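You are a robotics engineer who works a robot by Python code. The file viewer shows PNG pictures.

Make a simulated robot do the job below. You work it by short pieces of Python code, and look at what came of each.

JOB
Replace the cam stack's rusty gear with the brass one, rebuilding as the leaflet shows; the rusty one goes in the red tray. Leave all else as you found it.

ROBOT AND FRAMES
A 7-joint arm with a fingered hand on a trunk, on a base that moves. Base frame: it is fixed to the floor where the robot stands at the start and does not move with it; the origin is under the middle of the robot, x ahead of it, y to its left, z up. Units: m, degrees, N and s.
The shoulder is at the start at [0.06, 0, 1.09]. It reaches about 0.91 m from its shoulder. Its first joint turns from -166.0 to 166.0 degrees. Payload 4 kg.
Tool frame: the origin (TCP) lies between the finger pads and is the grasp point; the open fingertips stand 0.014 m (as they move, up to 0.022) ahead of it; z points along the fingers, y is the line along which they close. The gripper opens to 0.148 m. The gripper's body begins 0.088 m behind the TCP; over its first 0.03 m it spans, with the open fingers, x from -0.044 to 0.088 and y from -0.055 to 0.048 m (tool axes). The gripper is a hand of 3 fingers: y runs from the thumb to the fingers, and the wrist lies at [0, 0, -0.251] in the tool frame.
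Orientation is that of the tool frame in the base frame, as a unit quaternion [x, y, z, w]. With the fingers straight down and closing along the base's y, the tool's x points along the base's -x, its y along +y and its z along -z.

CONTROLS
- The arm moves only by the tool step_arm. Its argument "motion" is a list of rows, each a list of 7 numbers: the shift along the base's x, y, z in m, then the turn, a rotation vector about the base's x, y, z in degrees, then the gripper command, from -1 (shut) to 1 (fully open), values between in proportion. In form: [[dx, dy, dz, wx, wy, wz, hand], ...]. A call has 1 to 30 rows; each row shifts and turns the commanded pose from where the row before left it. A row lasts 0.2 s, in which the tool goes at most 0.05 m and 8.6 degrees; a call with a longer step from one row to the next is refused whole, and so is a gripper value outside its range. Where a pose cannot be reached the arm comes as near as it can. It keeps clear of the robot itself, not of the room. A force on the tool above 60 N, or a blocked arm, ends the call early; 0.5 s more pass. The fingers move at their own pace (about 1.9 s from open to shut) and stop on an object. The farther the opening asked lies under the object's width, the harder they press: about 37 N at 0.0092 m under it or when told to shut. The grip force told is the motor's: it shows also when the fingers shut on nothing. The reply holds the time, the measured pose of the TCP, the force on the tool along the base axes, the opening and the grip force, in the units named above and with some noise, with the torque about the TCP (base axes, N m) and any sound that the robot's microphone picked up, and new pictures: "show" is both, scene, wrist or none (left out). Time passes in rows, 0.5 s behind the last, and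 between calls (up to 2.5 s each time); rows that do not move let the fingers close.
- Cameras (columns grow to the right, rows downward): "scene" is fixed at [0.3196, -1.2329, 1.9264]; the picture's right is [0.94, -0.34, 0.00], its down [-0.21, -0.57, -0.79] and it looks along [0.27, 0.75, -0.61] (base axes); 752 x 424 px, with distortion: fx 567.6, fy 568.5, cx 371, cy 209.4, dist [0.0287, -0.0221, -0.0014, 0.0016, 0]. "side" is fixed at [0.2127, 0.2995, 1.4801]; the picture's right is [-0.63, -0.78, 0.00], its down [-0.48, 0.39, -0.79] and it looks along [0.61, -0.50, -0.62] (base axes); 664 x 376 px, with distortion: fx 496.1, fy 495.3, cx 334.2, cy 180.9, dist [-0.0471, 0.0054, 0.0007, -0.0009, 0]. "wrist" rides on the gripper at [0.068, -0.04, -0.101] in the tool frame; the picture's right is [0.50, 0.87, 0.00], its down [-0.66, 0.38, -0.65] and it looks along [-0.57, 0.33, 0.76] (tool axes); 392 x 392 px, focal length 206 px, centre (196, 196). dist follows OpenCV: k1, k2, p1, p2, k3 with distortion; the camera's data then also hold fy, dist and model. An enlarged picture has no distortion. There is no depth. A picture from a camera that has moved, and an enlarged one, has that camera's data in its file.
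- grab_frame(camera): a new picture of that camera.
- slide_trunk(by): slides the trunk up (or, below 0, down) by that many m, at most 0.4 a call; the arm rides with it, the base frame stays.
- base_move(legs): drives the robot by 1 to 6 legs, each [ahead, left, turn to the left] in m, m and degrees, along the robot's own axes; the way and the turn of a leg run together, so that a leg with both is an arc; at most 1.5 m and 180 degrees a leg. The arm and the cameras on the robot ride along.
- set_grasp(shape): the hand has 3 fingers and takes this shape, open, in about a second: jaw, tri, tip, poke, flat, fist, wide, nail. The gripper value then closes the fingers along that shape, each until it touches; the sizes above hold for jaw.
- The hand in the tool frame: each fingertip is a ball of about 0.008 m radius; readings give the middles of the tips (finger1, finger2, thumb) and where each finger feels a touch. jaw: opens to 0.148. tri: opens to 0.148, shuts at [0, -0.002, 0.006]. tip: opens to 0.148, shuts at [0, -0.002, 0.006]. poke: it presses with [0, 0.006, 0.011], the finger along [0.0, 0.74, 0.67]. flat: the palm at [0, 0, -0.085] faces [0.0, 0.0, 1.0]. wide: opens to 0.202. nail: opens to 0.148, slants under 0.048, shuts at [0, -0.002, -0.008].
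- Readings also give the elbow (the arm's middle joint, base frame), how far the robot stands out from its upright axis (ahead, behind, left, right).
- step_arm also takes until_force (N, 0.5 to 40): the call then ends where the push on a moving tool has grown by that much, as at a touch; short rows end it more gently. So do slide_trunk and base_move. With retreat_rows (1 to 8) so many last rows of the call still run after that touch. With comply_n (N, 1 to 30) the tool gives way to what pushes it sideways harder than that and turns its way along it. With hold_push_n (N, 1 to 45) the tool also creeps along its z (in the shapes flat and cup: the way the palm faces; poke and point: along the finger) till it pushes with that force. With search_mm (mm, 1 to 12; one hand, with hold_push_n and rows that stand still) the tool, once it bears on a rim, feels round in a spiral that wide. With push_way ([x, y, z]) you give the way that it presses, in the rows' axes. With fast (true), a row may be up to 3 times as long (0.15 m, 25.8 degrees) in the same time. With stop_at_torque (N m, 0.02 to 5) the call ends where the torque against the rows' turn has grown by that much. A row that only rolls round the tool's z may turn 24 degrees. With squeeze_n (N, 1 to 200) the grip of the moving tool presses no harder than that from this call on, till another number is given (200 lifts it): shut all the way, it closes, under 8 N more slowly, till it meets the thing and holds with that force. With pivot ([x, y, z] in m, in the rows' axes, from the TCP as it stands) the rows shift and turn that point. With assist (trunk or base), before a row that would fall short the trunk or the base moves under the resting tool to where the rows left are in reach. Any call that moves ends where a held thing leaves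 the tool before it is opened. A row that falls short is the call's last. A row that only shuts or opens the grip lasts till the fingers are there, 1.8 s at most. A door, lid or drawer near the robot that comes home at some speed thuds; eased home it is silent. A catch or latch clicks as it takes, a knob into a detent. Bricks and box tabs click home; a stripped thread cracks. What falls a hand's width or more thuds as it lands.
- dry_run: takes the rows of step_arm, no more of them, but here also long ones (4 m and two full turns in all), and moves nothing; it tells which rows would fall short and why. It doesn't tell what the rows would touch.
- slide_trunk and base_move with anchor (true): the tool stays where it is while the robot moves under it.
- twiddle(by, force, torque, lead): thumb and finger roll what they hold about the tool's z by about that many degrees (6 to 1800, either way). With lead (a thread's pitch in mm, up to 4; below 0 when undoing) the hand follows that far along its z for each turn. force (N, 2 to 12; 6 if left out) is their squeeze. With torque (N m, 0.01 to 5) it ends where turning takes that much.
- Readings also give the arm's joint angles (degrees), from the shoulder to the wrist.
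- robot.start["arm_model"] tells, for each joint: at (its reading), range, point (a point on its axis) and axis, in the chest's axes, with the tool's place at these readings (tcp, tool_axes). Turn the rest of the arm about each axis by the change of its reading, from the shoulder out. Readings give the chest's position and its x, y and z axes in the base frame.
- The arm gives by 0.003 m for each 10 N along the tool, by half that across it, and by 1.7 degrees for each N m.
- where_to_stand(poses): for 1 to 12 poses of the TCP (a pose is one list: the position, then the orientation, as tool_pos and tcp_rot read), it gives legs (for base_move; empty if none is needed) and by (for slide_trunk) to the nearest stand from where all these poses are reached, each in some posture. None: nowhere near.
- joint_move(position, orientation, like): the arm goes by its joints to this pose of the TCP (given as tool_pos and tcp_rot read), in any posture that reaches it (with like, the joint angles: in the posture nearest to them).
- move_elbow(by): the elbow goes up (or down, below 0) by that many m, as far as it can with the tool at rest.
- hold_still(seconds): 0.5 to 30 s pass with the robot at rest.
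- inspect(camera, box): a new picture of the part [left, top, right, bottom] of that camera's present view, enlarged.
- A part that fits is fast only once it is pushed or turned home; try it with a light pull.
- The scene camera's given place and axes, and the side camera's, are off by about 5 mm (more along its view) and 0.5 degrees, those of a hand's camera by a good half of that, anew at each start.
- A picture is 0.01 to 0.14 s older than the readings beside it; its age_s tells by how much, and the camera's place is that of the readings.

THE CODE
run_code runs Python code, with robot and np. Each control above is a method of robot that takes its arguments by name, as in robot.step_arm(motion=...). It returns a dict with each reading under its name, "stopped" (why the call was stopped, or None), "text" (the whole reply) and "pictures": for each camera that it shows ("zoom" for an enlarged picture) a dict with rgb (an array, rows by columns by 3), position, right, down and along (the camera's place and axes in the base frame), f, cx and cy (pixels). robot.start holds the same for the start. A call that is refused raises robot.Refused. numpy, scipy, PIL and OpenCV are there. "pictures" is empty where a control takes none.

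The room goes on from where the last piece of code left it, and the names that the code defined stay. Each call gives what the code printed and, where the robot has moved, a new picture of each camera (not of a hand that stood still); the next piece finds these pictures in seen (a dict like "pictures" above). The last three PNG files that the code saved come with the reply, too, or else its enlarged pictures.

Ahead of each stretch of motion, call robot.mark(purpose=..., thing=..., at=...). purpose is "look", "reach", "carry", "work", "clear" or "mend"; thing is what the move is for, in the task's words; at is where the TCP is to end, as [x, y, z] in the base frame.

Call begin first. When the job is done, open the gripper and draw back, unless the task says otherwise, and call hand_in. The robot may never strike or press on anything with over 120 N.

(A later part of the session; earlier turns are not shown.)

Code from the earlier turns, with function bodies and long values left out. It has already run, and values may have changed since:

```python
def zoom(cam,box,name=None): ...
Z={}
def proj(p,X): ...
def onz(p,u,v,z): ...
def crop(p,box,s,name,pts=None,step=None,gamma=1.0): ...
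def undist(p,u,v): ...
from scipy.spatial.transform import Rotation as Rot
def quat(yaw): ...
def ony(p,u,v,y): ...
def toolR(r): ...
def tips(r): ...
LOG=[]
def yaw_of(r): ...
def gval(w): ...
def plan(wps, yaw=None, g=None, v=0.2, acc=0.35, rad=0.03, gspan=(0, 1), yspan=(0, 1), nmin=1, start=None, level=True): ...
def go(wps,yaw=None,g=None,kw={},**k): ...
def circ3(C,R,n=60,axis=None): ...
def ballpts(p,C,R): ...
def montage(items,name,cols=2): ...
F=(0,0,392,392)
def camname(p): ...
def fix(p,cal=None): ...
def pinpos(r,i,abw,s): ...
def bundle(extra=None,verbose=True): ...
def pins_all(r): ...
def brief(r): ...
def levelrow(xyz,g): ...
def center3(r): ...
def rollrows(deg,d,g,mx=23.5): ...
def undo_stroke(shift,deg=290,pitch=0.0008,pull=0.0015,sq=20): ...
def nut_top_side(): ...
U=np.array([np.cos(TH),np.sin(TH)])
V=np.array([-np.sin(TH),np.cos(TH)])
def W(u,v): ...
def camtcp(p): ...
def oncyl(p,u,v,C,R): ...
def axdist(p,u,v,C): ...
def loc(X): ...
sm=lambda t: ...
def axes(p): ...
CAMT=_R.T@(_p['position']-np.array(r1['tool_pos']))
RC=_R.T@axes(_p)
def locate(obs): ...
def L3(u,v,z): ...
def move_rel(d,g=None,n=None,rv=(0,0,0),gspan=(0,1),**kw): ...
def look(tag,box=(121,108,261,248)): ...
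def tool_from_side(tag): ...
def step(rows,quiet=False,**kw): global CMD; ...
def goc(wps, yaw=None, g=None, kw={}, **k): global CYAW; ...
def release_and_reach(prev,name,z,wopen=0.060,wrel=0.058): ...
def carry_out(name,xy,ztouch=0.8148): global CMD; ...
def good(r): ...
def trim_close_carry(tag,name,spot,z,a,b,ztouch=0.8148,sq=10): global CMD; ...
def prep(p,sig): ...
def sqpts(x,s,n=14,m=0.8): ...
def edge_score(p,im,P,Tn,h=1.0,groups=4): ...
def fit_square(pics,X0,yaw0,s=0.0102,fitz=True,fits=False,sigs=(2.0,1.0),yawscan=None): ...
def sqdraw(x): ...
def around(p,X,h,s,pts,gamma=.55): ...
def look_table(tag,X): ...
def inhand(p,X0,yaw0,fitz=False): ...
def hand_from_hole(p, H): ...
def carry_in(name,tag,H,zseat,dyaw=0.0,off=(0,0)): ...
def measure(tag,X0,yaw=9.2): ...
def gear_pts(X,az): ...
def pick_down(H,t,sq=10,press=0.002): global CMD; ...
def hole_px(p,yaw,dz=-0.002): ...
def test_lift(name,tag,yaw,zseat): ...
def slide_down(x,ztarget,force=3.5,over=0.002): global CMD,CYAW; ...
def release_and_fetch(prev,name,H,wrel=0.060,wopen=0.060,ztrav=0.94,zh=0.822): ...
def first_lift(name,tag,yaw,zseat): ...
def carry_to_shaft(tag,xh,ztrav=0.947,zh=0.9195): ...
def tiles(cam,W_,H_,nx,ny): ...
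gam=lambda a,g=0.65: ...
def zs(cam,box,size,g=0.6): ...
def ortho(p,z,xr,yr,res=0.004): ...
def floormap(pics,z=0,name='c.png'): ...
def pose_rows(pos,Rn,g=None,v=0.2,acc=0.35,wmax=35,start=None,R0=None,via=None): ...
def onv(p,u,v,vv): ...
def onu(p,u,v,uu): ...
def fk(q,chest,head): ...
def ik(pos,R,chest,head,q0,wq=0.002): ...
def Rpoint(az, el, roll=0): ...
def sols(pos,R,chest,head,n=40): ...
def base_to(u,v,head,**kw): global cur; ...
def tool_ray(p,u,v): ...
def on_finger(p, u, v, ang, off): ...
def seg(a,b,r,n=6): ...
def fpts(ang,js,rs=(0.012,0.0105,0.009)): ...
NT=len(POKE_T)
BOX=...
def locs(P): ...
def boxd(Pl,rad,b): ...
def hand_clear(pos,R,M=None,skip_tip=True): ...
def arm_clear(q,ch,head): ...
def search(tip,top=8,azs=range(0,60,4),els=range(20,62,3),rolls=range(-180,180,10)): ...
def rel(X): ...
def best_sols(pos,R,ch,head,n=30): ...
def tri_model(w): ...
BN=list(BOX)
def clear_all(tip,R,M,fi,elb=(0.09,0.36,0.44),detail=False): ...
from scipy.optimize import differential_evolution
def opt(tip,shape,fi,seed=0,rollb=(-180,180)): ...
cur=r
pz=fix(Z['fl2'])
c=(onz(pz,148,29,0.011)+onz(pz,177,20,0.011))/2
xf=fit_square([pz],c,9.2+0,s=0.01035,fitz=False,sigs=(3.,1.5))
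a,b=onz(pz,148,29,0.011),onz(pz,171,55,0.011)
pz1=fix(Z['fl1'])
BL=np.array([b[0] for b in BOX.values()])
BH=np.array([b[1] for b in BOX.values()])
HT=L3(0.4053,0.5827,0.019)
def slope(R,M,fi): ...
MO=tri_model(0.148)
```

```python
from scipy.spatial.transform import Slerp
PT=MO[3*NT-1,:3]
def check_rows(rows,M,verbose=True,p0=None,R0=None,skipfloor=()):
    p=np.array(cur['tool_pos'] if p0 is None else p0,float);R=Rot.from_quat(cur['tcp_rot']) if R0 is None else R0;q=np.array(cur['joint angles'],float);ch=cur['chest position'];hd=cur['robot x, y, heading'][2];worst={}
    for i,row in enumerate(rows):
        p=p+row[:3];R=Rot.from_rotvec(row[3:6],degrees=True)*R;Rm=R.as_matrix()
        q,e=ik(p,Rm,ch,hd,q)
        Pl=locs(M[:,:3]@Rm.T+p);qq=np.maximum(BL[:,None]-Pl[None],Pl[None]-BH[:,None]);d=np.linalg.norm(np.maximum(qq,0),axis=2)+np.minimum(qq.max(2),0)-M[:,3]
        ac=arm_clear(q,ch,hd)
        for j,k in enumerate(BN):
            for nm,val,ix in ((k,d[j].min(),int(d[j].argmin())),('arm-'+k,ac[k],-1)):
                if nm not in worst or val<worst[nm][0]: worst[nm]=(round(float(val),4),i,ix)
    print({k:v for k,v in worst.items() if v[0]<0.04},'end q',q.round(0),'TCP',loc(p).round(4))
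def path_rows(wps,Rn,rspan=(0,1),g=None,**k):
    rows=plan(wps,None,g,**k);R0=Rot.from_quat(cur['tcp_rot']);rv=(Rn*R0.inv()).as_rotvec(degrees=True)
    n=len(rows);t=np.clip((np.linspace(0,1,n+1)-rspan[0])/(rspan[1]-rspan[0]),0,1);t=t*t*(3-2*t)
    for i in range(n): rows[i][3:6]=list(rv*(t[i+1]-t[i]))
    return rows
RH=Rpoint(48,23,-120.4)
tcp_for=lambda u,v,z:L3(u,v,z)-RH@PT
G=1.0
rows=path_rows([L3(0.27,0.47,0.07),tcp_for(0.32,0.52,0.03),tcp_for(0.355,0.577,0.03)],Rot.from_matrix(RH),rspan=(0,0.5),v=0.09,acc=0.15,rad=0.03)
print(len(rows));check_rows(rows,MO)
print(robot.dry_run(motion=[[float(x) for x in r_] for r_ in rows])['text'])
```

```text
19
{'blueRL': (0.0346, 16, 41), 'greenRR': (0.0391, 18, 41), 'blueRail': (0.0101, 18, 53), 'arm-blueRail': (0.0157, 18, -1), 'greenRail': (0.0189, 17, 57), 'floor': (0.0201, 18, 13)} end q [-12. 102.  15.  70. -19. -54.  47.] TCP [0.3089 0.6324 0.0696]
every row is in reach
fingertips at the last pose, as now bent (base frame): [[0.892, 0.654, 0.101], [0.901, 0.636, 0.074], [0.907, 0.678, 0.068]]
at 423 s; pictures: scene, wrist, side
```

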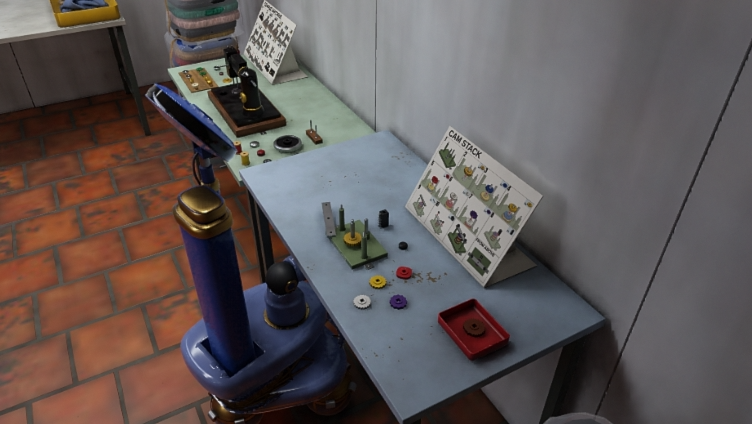

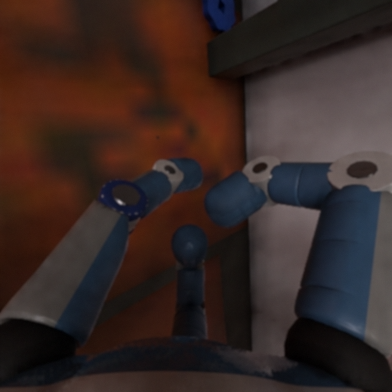

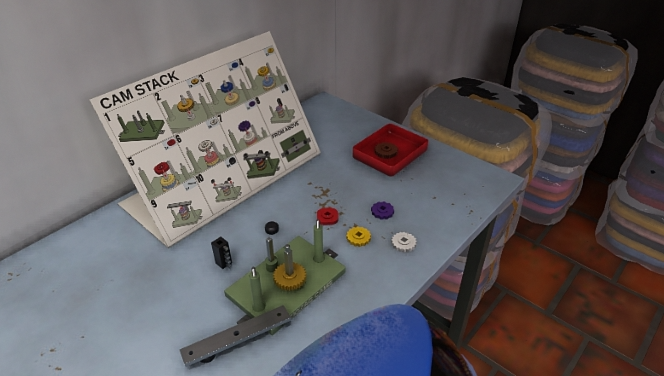

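```python
pr=fix(Z['rails'])
zb=[onv(pr,u/2,v/2,0.518) for u,v in ((575,632),(775,558),(565,580),(748,512))]+[onv(pr,u/2,v/2,0.545) for u,v in ((548,528),(716,467))];print(np.round(zb,4))
if min(zb[0][2],zb[1][2])>0.183:
    robot.mark(purpose="mend",thing="blue cam on the floor (reach the gap)",at=list(tcp_for(0.4053,0.5827,0.019)))
    r=robot.set_grasp(shape='nail');cur=r;G=1.0;brief(r)
    r=step(rows,until_force=6);print(r['fingertips'],r['joint angles'],loc(r['tool_pos']),loc(r['elbow']),r['chest position'])
    Z['fl3f']=zoom('wrist',[0,0,392,392]);crop(Z['fl3f'],F,3,'b.png',gamma=.5)
```

```text
[[-0.0358  0.518   0.1972]
 [ 0.0302  0.518   0.1974]
 [-0.0371  0.518   0.2198]
 [ 0.023   0.518   0.2204]
 [-0.0319  0.545   0.216 ]
 [ 0.0236  0.545   0.2162]]
t 423.9 pos [0.9018 0.455  0.0924] yaw -115.5 tilt [31.49 30.55] F [0.5, 1.1, -0.4] T [0.01, -0.03, 0.02] w 0.1463 gf 0.0 j7 47.9
t 433.8 pos [0.9042 0.6746 0.0698] yaw -109.7 tilt [28.43 44.44] F [-0.5, 0.2, 0.2] T [-0.01, -0.01, 0.02] w 0.1473 gf 0.1 j7 46.5
[[0.0713, 0.0409, 0.0062], [-0.07, 0.0405, 0.0058], [-0.0002, -0.0816, 0.0064]] [-11.3, 102.1, 16.2, 69.5, -20.1, -53.6, 46.5] [0.3092 0.6347 0.0698] [0.1153 0.3533 0.4708] [0.4442, 0.1455, 0.5743]
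at 434 s; pictures: scene, wrist, side, b.png
```

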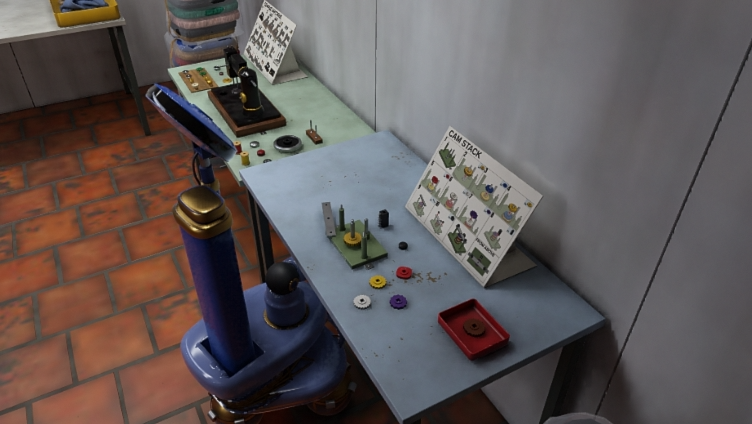

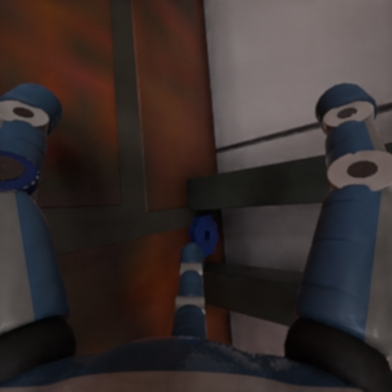

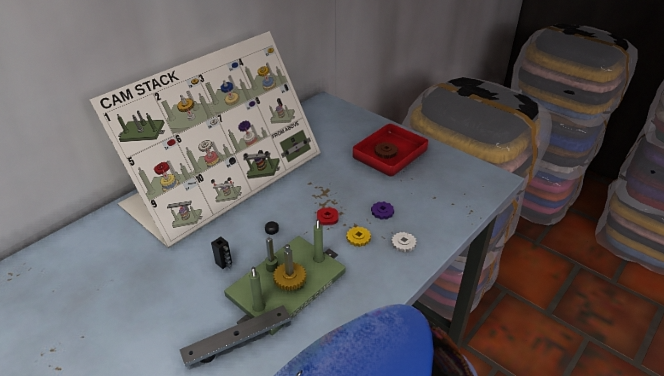

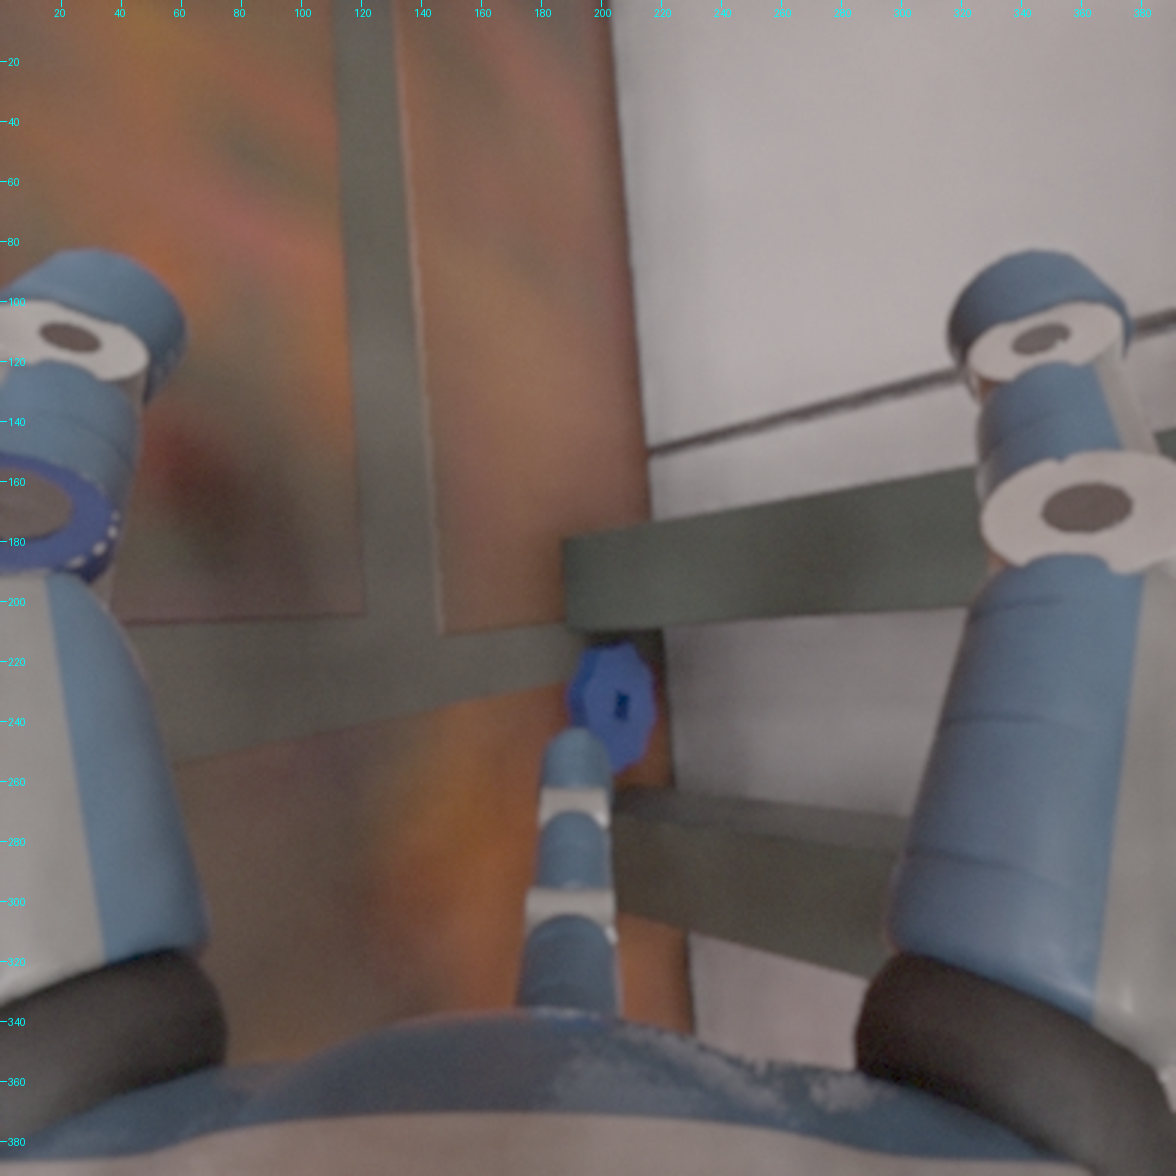

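```python
Z['fl3']=zoom('wrist',[150,170,260,280]);pz3=fix(Z['fl3'])
pts=np.vstack([sqdraw(np.r_[xf[0][:2],0.011,xf[0][3],0.01035]),[L3(0.389,v_,z_) for v_ in (0.514,0.549,0.611,0.646) for z_ in np.arange(0,0.05,0.005)]])
crop(pz3,F,3,'c.png',gamma=.5,pts=proj(pz3,pts))
x3=max((fit_square([pz3],L3(0.4053+du,0.5827+dv,0.011),xf[0][3],s=0.01035,fitz=False,sigs=(3.,1.5)) for du in (-.004,0,.004) for dv in (-.003,0,.003)),key=lambda a:a[1]);print(loc(x3[0][:3]),x3)
x23=fit_square([pz,pz3],x3[0][:3],xf[0][3],s=0.01035,fitz=True,sigs=(3.,1.5));print(loc(x23[0][:3]),x23)
R=axes(pz3)@RC.T;t=pz3['position']-R@CAMT;print('TCP by picture data',loc(t),'probe',loc(t+R@PT))
```

```text
[0.4068 0.5848 0.011 ] (array([  1.0085,   0.6409,   0.011 , -10.8988,   0.0103]), np.float64(1.6246838569641113))
[0.4086 0.5845 0.0088] (array([  1.0104,   0.641 ,   0.0088, -11.5744,   0.0103]), np.float64(3.066743850708008))
TCP by picture data [0.3094 0.6338 0.0681] probe [0.3555 0.5784 0.0286]
at 434 s; pictures: c.png
```

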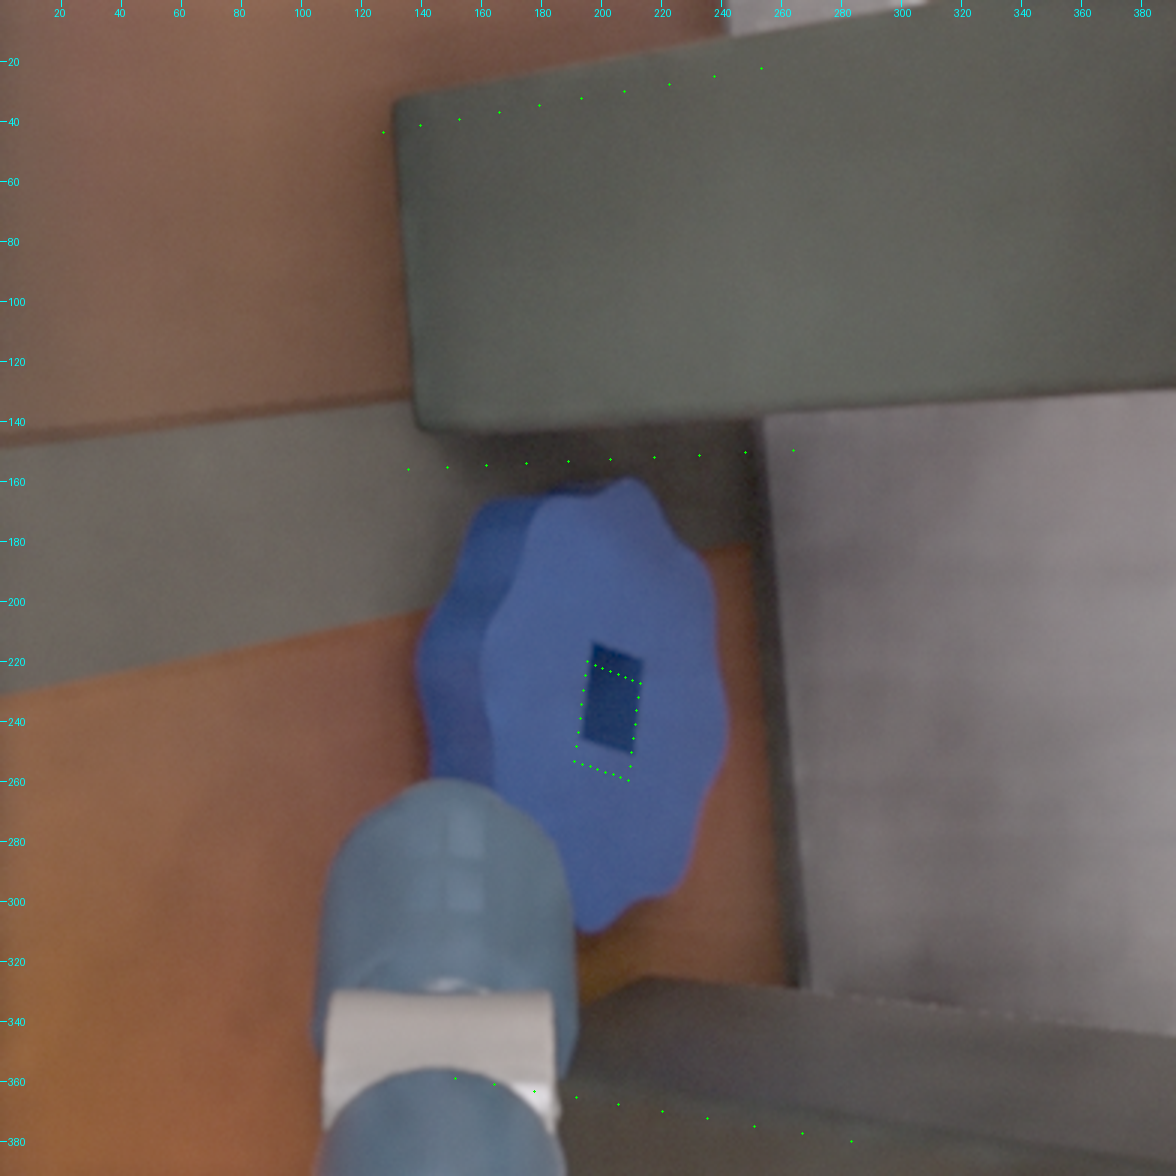

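```python
def dl(du,dv,dz=0.0): return np.r_[du*U+dv*V,dz]
BOX['greenRR']=[[0.390,0.615,0],[0.427,0.650,0.78]];BOX['blueRL']=[[0.390,0.516,0],[0.427,0.551,0.78]];BOX['blueRail'][0][2]=0.192;BOX['greenRail'][0][2]=0.192
BL=np.array([b[0] for b in BOX.values()]);BH=np.array([b[1] for b in BOX.values()])
p0=np.array(cur['tool_pos'])
rows=plan([p0+dl(0.02,0.0064,-0.001),p0+dl(0.0525,0.0064,-0.003)],None,None,v=0.03,acc=0.1,rad=0.01)+[[0,0,-0.002,0,0,0,1.0]]*7
check_rows(rows,MO)
robot.mark(purpose="mend",thing="blue cam (hook it in the gap)",at=list(p0+dl(0.0525,0.0064,-0.011)))
r=step(rows,until_force=3);print(r['fingertips'],loc(r['tool_pos']))
Z['fl4']=zoom('wrist',[150,190,260,300]);crop(Z['fl4'],F,3,'c.png',gamma=.5)
```

```text
{'blueRL': (0.0092, 13, 36), 'greenRR': (0.0071, 13, 26), 'blueRail': (0.0111, 5, 53), 'arm-blueRail': (0.0104, 6, -1), 'greenRail': (0.0228, 0, 57), 'floor': (0.0033, 20, 13)} end q [-12. 109.  16.  50. -27. -43.  55.] TCP [0.3617 0.6411 0.0528]
t 438.9 pos [0.9555 0.6884 0.0537] yaw -109.7 tilt [28.59 44.37] F [-1.3, -0.3, 3.6] T [-0.12, -0.14, -0.05] w 0.1474 gf 0.0 j7 53.8 STOP stopped in row 21: the force on the tool changed by as much as was asked; the commanded pose now lies on the row's line, as far along as the tool got | touch: [None, [-0.0745, 0.0413, 0.011], None]
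CMD reset
[[0.0713, 0.0409, 0.0062], [-0.0695, 0.0411, 0.0067], [-0.0002, -0.0816, 0.0064]] [0.362  0.6402 0.0537]
at 439 s; pictures: scene, wrist, side, c.png
```

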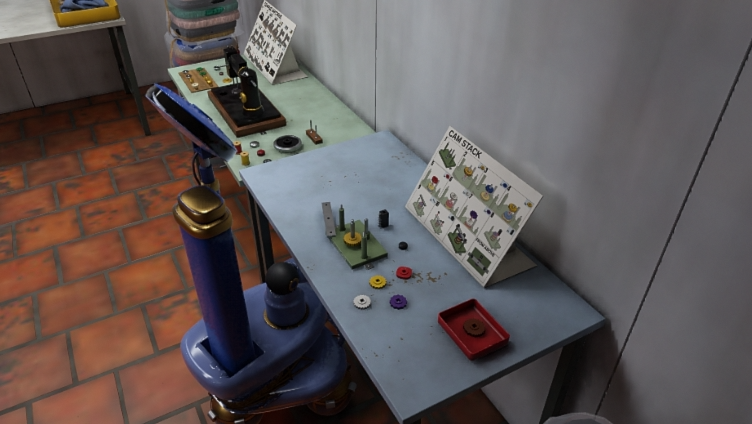

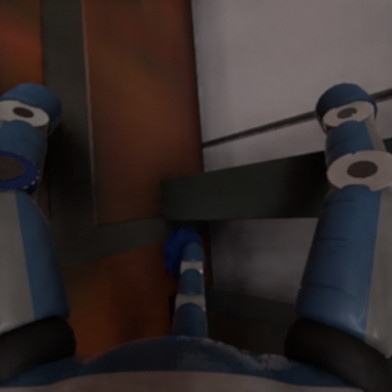

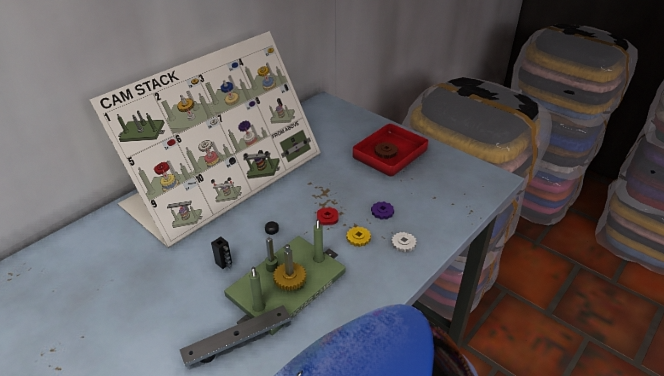

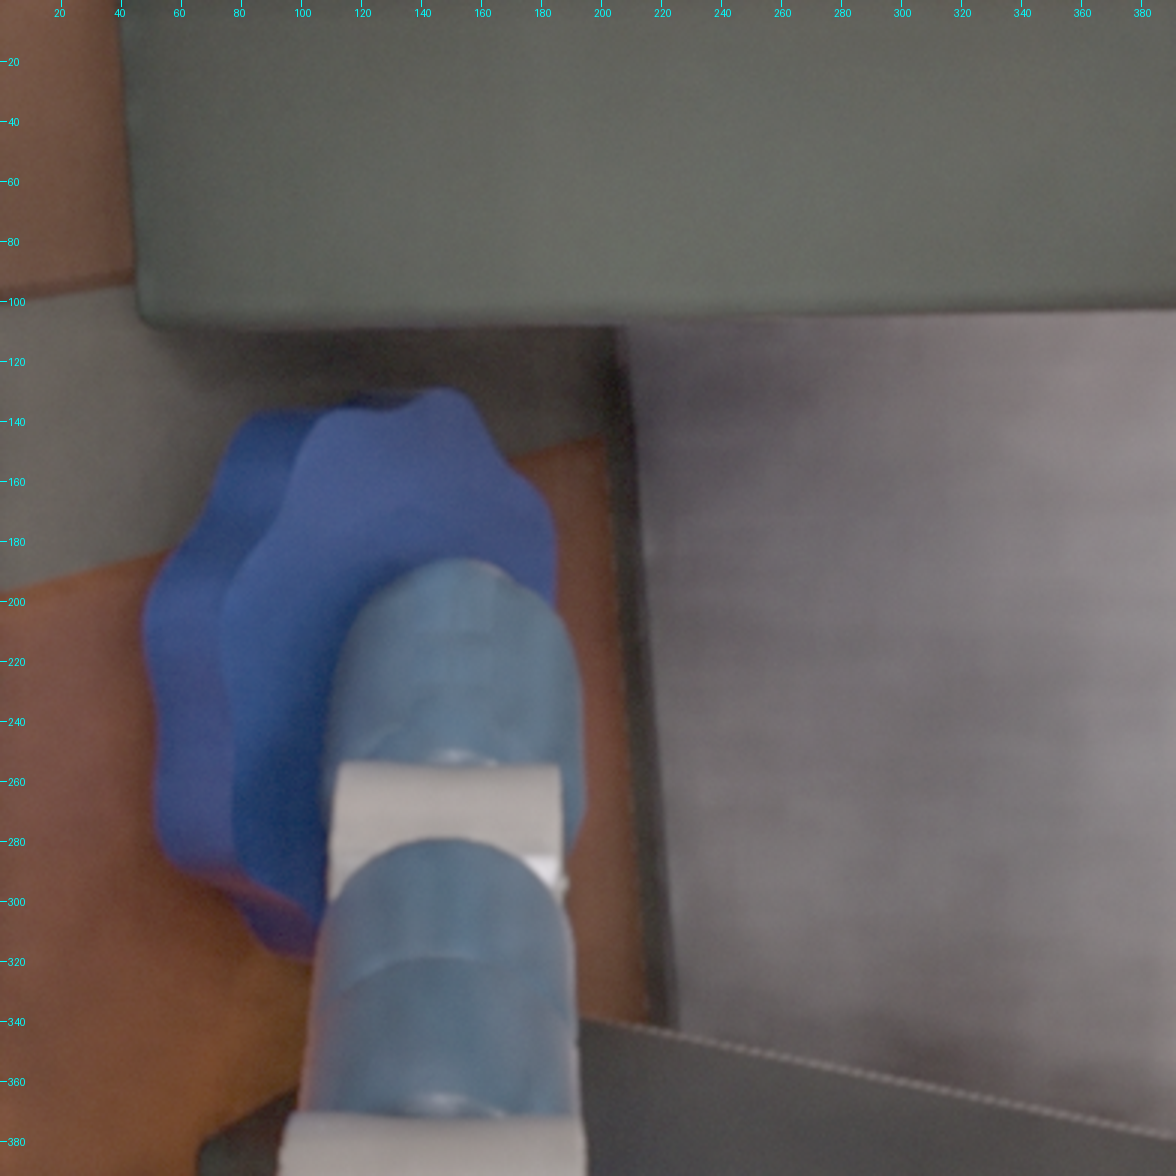

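```python
rows=plan([np.array(cur['tool_pos'])+dl(-0.06,-0.002)],None,None,v=0.04,acc=0.1)
check_rows(rows,MO)
robot.mark(purpose="mend",thing="blue cam (drag it out of the gap)",at=list(np.array(cur['tool_pos'])+dl(-0.10,-0.15)))
r=step(rows,hold_push_n=3,push_way=[0,0,-1]);print(r['fingertips'],loc(r['tool_pos']))
Z['fl5']=zoom('wrist',[150,190,260,300]);crop(Z['fl5'],F,3,'c.png',gamma=.5)
for i in range(108,122):
    brief(LOG[i]);print('     ',LOG[i]['shape'],LOG[i]['fingertips'])
```

```text
{'blueRL': (0.0086, 0, 36), 'greenRR': (0.0074, 0, 26), 'blueRail': (0.0223, 0, 56), 'arm-blueRail': (0.0188, 0, -1), 'greenRail': (0.0395, 0, 57), 'floor': (0.0036, 0, 13)} end q [-12. 105.  17.  66. -20. -53.  46.] TCP [0.302  0.6382 0.0537]
t 441.8 pos [0.8958 0.6762 0.0546] yaw -109.5 tilt [28.53 44.32] F [-0.3, -0.2, 4.3] T [-0.18, -0.2, -0.02] w 0.147 gf 0.0 j7 45.4 | touch: [None, [-0.075, 0.0404, 0.0084], None]
[[0.0713, 0.0409, 0.0062], [-0.0697, 0.0395, 0.0057], [-0.0002, -0.0816, 0.0064]] [0.3011 0.6377 0.0546]
t 342.5 pos [ 0.7798 -0.0964  0.9489] yaw 43.1 tilt [-0.06 -0.15] F [0.6, -0.5, -0.1] T [-0.05, 0.0, 0.0] w 0.0248 gf 0.1 j7 -104.9 STOP stopped in row 14: the held thing left the tool; the commanded pose is now the measured one | heard: thud
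      tri [[0.0186, 0.0098, 0.0064], [-0.0174, 0.0095, 0.0056], [0.0005, -0.0204, 0.0059]]
t 347.1 pos [ 0.7695 -0.1286  0.877 ] yaw 8.5 tilt [-0.57 -0.04] F [0.4, 0.9, 0.2] T [0.0, -0.02, 0.0] w 0.0429 gf 0.1 j7 -75.8
      tri [[0.0247, 0.0147, 0.0057], [-0.0246, 0.0132, 0.0063], [-0.0001, -0.0286, 0.0059]]
t 348.1 pos [ 0.7683 -0.1288  0.8481] yaw 8.0 tilt [-0.57 -0.04] F [0.7, 0.2, 0.0] T [0.01, 0.0, -0.04] w 0.043 gf 0.1 j7 -74.2
      tri [[0.0247, 0.0147, 0.0057], [-0.0246, 0.0132, 0.0063], [-0.0001, -0.0286, 0.0059]]
t 349.8 pos [ 0.7681 -0.1288  0.8482] yaw 8.0 tilt [-0.46 -0.03] F [0.06, -0.11, 0.2] T [0.0, -0.03, 0.03] w 0.0132 gf 0.1 j7 -74.2 | touch: [[0.006, 0.0081, 0.0064], [-0.0096, 0.0055, 0.0061], None]
      tri [[0.0124, 0.0058, 0.0055], [-0.0147, 0.0088, 0.0059], [0.0, -0.0137, 0.0059]]
t 351.7 pos [ 0.7677 -0.1284  0.8597] yaw 8.0 tilt [-0.56 -0.15] F [0.8, -1.2, -1.6] T [0.03, 0.02, -0.02] w 0.0123 gf 14.5 j7 -74.7 | touch: [[0.0025, 0.0047, 0.0068], [-0.0095, 0.005, 0.006], [-0.0031, -0.0071, 0.0064]]
      tri [[0.0062, 0.0016, 0.0041], [-0.0136, 0.0073, 0.0047], [-0.0006, -0.0091, 0.0028]]
t 355.9 pos [ 0.8884 -0.2167  0.8532] yaw 71.8 tilt [  3.71 -24.23] F [-0.3, -0.2, -1.5] T [0.03, 0.04, 0.01] w 0.012 gf 13.9 j7 -123.2 | touch: [[0.0027, 0.0051, 0.0063], [-0.0102, 0.0051, 0.0061], [-0.0026, -0.0062, 0.0062]]
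      tri [[0.0068, 0.0028, 0.0036], [-0.0142, 0.0084, 0.0054], [-0.0006, -0.0091, 0.0028]]
t 357.1 pos [ 0.8871 -0.2175  0.8492] yaw 71.8 tilt [  3.71 -24.23] F [0.1, 0.5, -1.5] T [-0.01, 0.01, 0.0] w 0.012 gf 13.9 j7 -122.8 STOP stopped in row 4: the force on the tool changed by as much as was asked; the commanded pose now lies on the row's line, as far along as the tool got | touch: [[0.0031, 0.0047, 0.0059], [-0.0099, 0.0049, 0.006], [-0.0031, -0.0057, 0.0059]]
      tri [[0.0068, 0.0028, 0.0036], [-0.0142, 0.0084, 0.0054], [-0.0006, -0.0091, 0.0028]]
t 359.1 pos [ 0.8873 -0.2174  0.8495] yaw 71.6 tilt [  3.83 -24.25] F [-0.11, 0.08, -0.67] T [0.05, 0.03, 0.01] w 0.1072 gf 0.1 j7 -122.8
      tri [[0.0524, 0.03, 0.0057], [-0.0544, 0.0311, 0.0056], [0.0007, -0.059, 0.0062]]
t 361.5 pos [ 0.887  -0.201   0.8235] yaw 79.9 tilt [ 0.16 -0.01] F [-0.4, -0.6, -0.6] T [0.0, -0.01, 0.02] w 0.0665 gf 0.1 j7 -150.6
      tri [[0.0364, 0.0206, 0.0056], [-0.0363, 0.0207, 0.0058], [0.0, -0.0427, 0.0066]]
t 363.6 pos [ 0.8868 -0.1992  0.8162] yaw 79.9 tilt [0.18 0.15] F [1.7, 0.1, 5.0] T [-0.02, 0.11, 0.03] w 0.0665 gf 0.1 j7 -150.3 | touch: [[0.0366, 0.0224, 0.0153], [-0.0365, 0.0217, 0.015], None] | a touch in row 5; it went on from row 8: 
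      tri [[0.0364, 0.0206, 0.0056], [-0.0363, 0.0207, 0.0058], [0.0, -0.0427, 0.0066]]
t 364.5 pos [ 0.8864 -0.1989  0.8162] yaw 79.9 tilt [ 0.16 -0.01] F [0.09, 0.13, 5.13] T [0.05, 0.14, 0.0] w 0.0544 gf 0.1 j7 -150.2 | touch: [[0.0304, 0.018, 0.0141], [-0.0301, 0.0179, 0.0149], None]
      tri [[0.0312, 0.0185, 0.0056], [-0.0308, 0.0172, 0.0056], [-0.001, -0.0342, 0.0059]]
t 366.7 pos [ 0.8882 -0.201   0.8297] yaw 79.9 tilt [ 0.16 -0.01] F [-0.2, -0.8, -1.4] T [0.0, -0.01, -0.01] w 0.0509 gf 14.4 j7 -150.6 | touch: [[0.0237, 0.0144, 0.005], [-0.0229, 0.0141, 0.0051], [0.0008, -0.0266, 0.0048]]
      tri [[0.0289, 0.0171, 0.0049], [-0.0284, 0.0161, 0.0045], [0.0, -0.0324, 0.0047]]
t 373.2 pos [0.7006 0.0004 0.9233] yaw 39.8 tilt [-0.11 -0.04] F [0.6, -1.0, -2.1] T [0.05, -0.02, -0.02] w 0.0507 gf 14.0 j7 -85.3 | touch: [[0.0241, 0.0153, 0.0061], [-0.0233, 0.0124, 0.0062], [0.0004, -0.0275, 0.005]]
      tri [[0.0285, 0.0173, 0.0054], [-0.0285, 0.0157, 0.0062], [0.0, -0.0324, 0.0047]]
t 377.8 pos [ 0.7008 -0.0007  0.8388] yaw 41.5 tilt [ 0.04 -0.11] F [-0.9, -0.8, -1.4] T [0.0, -0.01, 0.0] w 0.0505 gf 13.8 j7 -81.5 STOP stopped in row 19: the force on the tool changed by as much as was asked; the commanded pose now lies on the row's line, as far along as the tool got | touch: [[0.0237, 0.0155, 0.0062], [-0.0232, 0.0146, 0.0057], [-0.0002, -0.0261, 0.0046]]
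      tri [[0.0296, 0.0168, 0.0057], [-0.0287, 0.0175, 0.0061], [-0.0002, -0.031, 0.0049]]
at 442 s; pictures: scene, wrist, side, c.png
```

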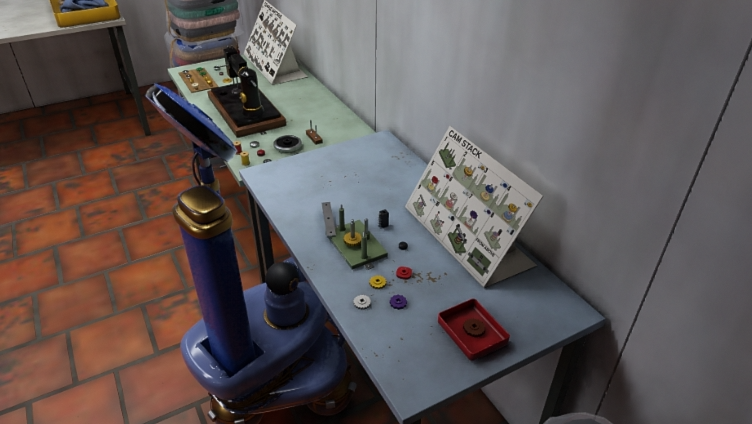

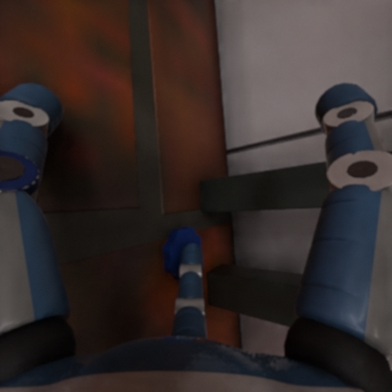

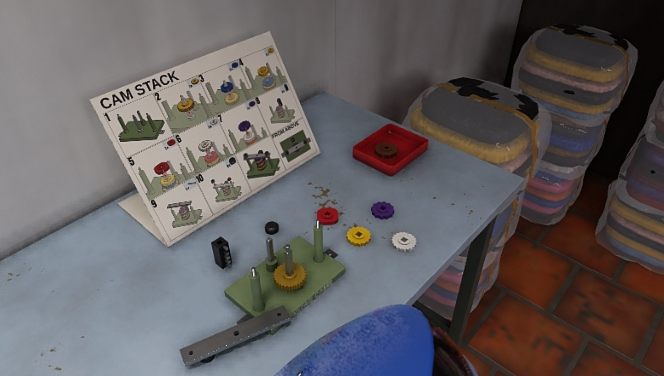

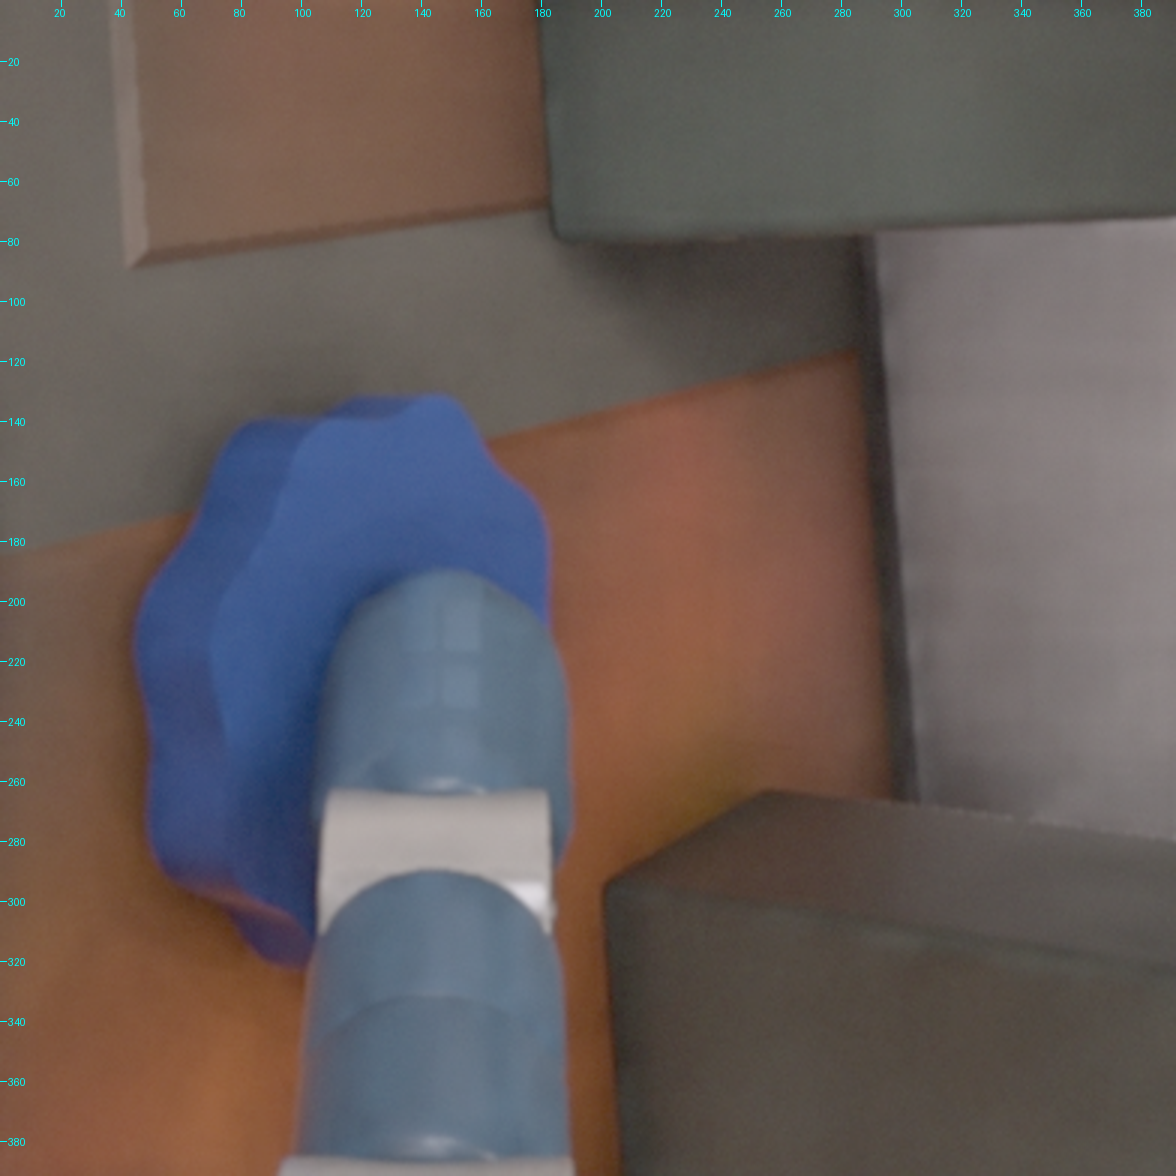

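```python
rows=plan([np.array(cur['tool_pos'])+dl(-0.025,-0.16)],None,None,v=0.06,acc=0.1)
check_rows(rows,MO);d=robot.dry_run(motion=[[float(x) for x in r_] for r_ in rows]);print(d['text'])
if 'every row is in reach' in d['text']:
    r=step(rows,hold_push_n=3,push_way=[0,0,-1]);print(r['fingertips'],loc(r['tool_pos']),r['joint angles'],loc(r['elbow']))
    Z['fl6']=zoom('wrist',[150,190,260,300]);crop(Z['fl6'],F,3,'c.png',gamma=.5)
```

```text
{'blueRL': (0.0376, 4, 41), 'blueRail': (0.0238, 0, 56), 'arm-blueRail': (0.0205, 0, -1), 'greenRail': (0.0385, 0, 57), 'floor': (0.0044, 20, 13)} end q [  2. 101.   6.  88. -32. -71.  48.] TCP [0.2761 0.4777 0.0546]
every row is in reach
fingertips at the last pose, as now bent (base frame): [[0.917, 0.546, 0.128], [0.95, 0.468, 0.015], [0.832, 0.543, 0.014]]
t 446.4 pos [0.8974 0.5141 0.0558] yaw -109.7 tilt [28.52 44.49] F [0.4, 2.2, 3.1] T [-0.09, -0.16, 0.03] w 0.1476 gf 0.2 j7 47.9 | touch: [None, [-0.0778, 0.0391, 0.0051], None]
[[0.0713, 0.0409, 0.0062], [-0.0714, 0.0415, 0.0059], [-0.0002, -0.0816, 0.0064]] [0.2768 0.4774 0.0558] [2.7, 101.0, 6.6, 88.1, -32.7, -70.9, 47.9] [0.1457 0.2715 0.4749]
at 446 s; pictures: scene, wrist, side, c.png
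```

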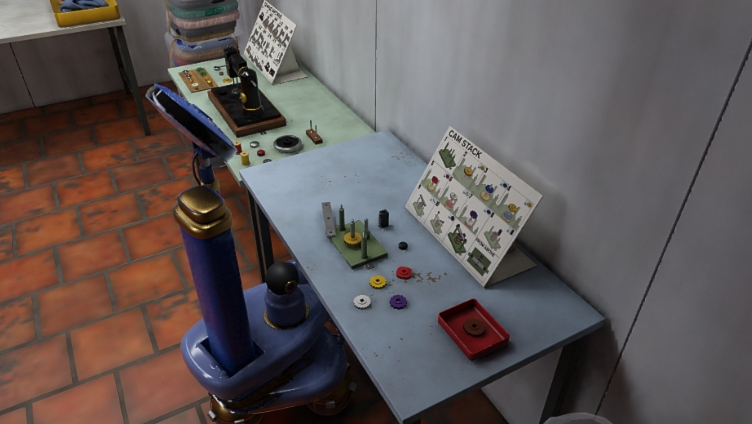

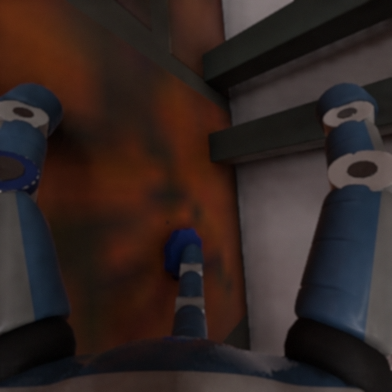

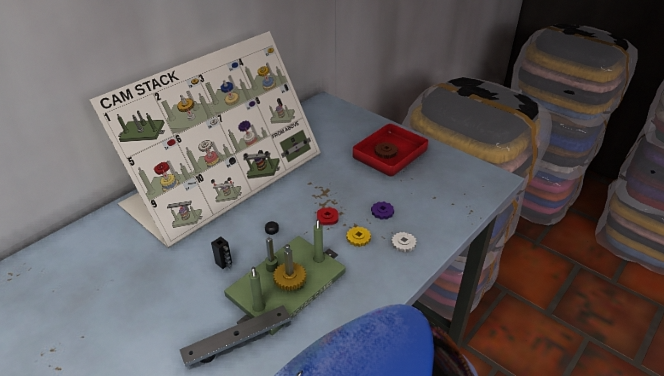

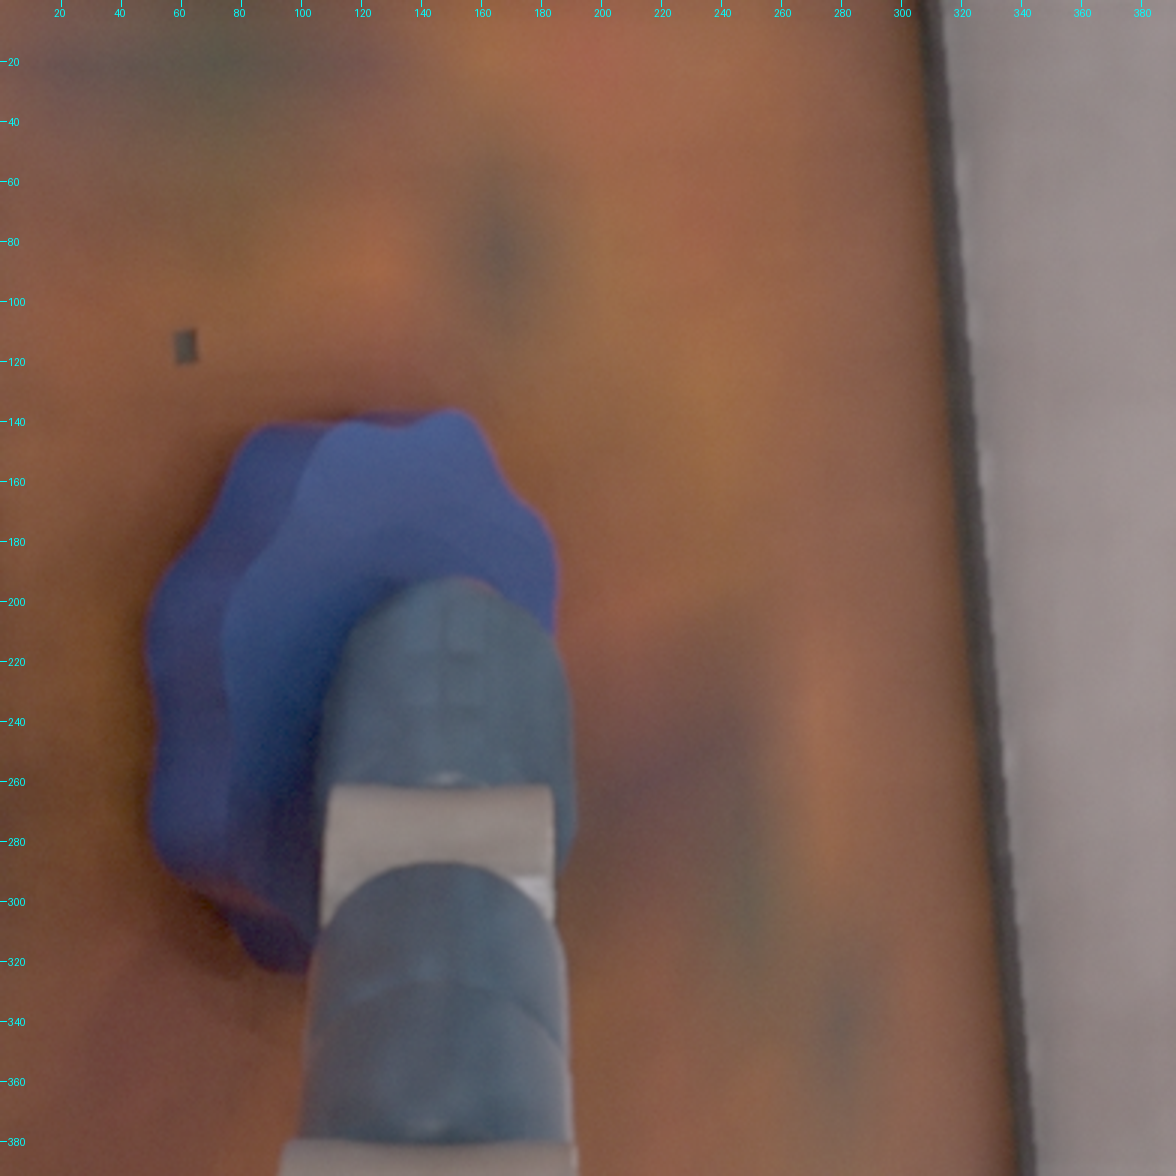

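```python
CAMF=np.array(cur['tool_pos'])+Rot.from_quat(cur['tcp_rot']).apply(PT);CAMF[2]=0.011;print(loc(CAMF))
robot.mark(purpose="mend",thing="blue cam (pick it off the floor)",at=[CAMF[0],CAMF[1],0.013])
p0=np.array(cur['tool_pos'])
rows=plan([p0+[0,0,0.03],L3(0.305,0.425,0.095)],None,gval(0.046),v=0.08,acc=0.15,gspan=(0.2,1),nmin=9)
check_rows(rows,MO)
r=step(rows);print(r['fingertips'],r['joint angles'])
Z['nail']=zoom('wrist',[60,60,332,332]);crop(Z['nail'],F,3,'c.png',gamma=.5)
ch=cur['chest position'];hd=cur['robot x, y, heading'][2]
Pn=np.r_[CAMF[:2],0.05];Rn=Rot.from_quat(quat(0)).as_matrix();q0=np.array(cur['joint angles'])
qn,e=ik(Pn,Rn,ch,hd,np.array([-12,88,0,65,0,25,-60.]));print(qn.round(0),e)
for t in np.linspace(0,1,9):
    q=q0+(qn-q0)*t;p,R,pts=fk(q,ch,hd);c=hand_clear(p,R,tri_model(0.06),False);k=min(c,key=lambda k:c[k][0]);ac=arm_clear(q,ch,hd);k2=min(ac,key=ac.get);print(loc(p).round(3),k,c[k],k2,ac[k2])
```

```text
[0.3235 0.4222 0.011 ]
{'blueRail': (0.0317, 3, 27), 'floor': (0.0081, 0, 13)} end q [  8.  94.   2.  94. -39. -72.  52.] TCP [0.305 0.425 0.095]
t 448.9 pos [0.9327 0.4669 0.0929] yaw -109.8 tilt [28.54 44.4 ] F [0.0, -0.5, -0.2] T [0.01, 0.01, -0.01] w 0.0547 gf 4.9 j7 52.1
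[[0.0277, 0.0162, -0.0074], [-0.028, 0.0162, -0.0059], [0.0006, -0.035, -0.0031]] [8.4, 93.9, 2.5, 93.8, -39.1, -71.4, 52.1]
[-10.  87.  -1.  60.   2.  32. -58.] 0.0002956611581668775
[0.306 0.423 0.093] floor (0.0637, 13) top 0.0875
[0.329 0.415 0.061] floor (0.0246, 13) top 0.0875
[0.348 0.403 0.037] floor (-0.0021, 13) top 0.0875
[0.361 0.393 0.021] floor (-0.0167, 13) top 0.0875
[0.368 0.386 0.013] floor (-0.0207, 13) top 0.0875
[0.367 0.384 0.012] floor (-0.016, 13) top 0.0875
[0.359 0.389 0.018] floor (-0.0043, 13) top 0.0875
[0.344 0.402 0.031] floor (0.013, 13) top 0.0875
[0.323 0.422 0.05 ] floor (0.035, 13) blueRL 0.07
at 449 s; pictures: scene, wrist, side, c.png
```

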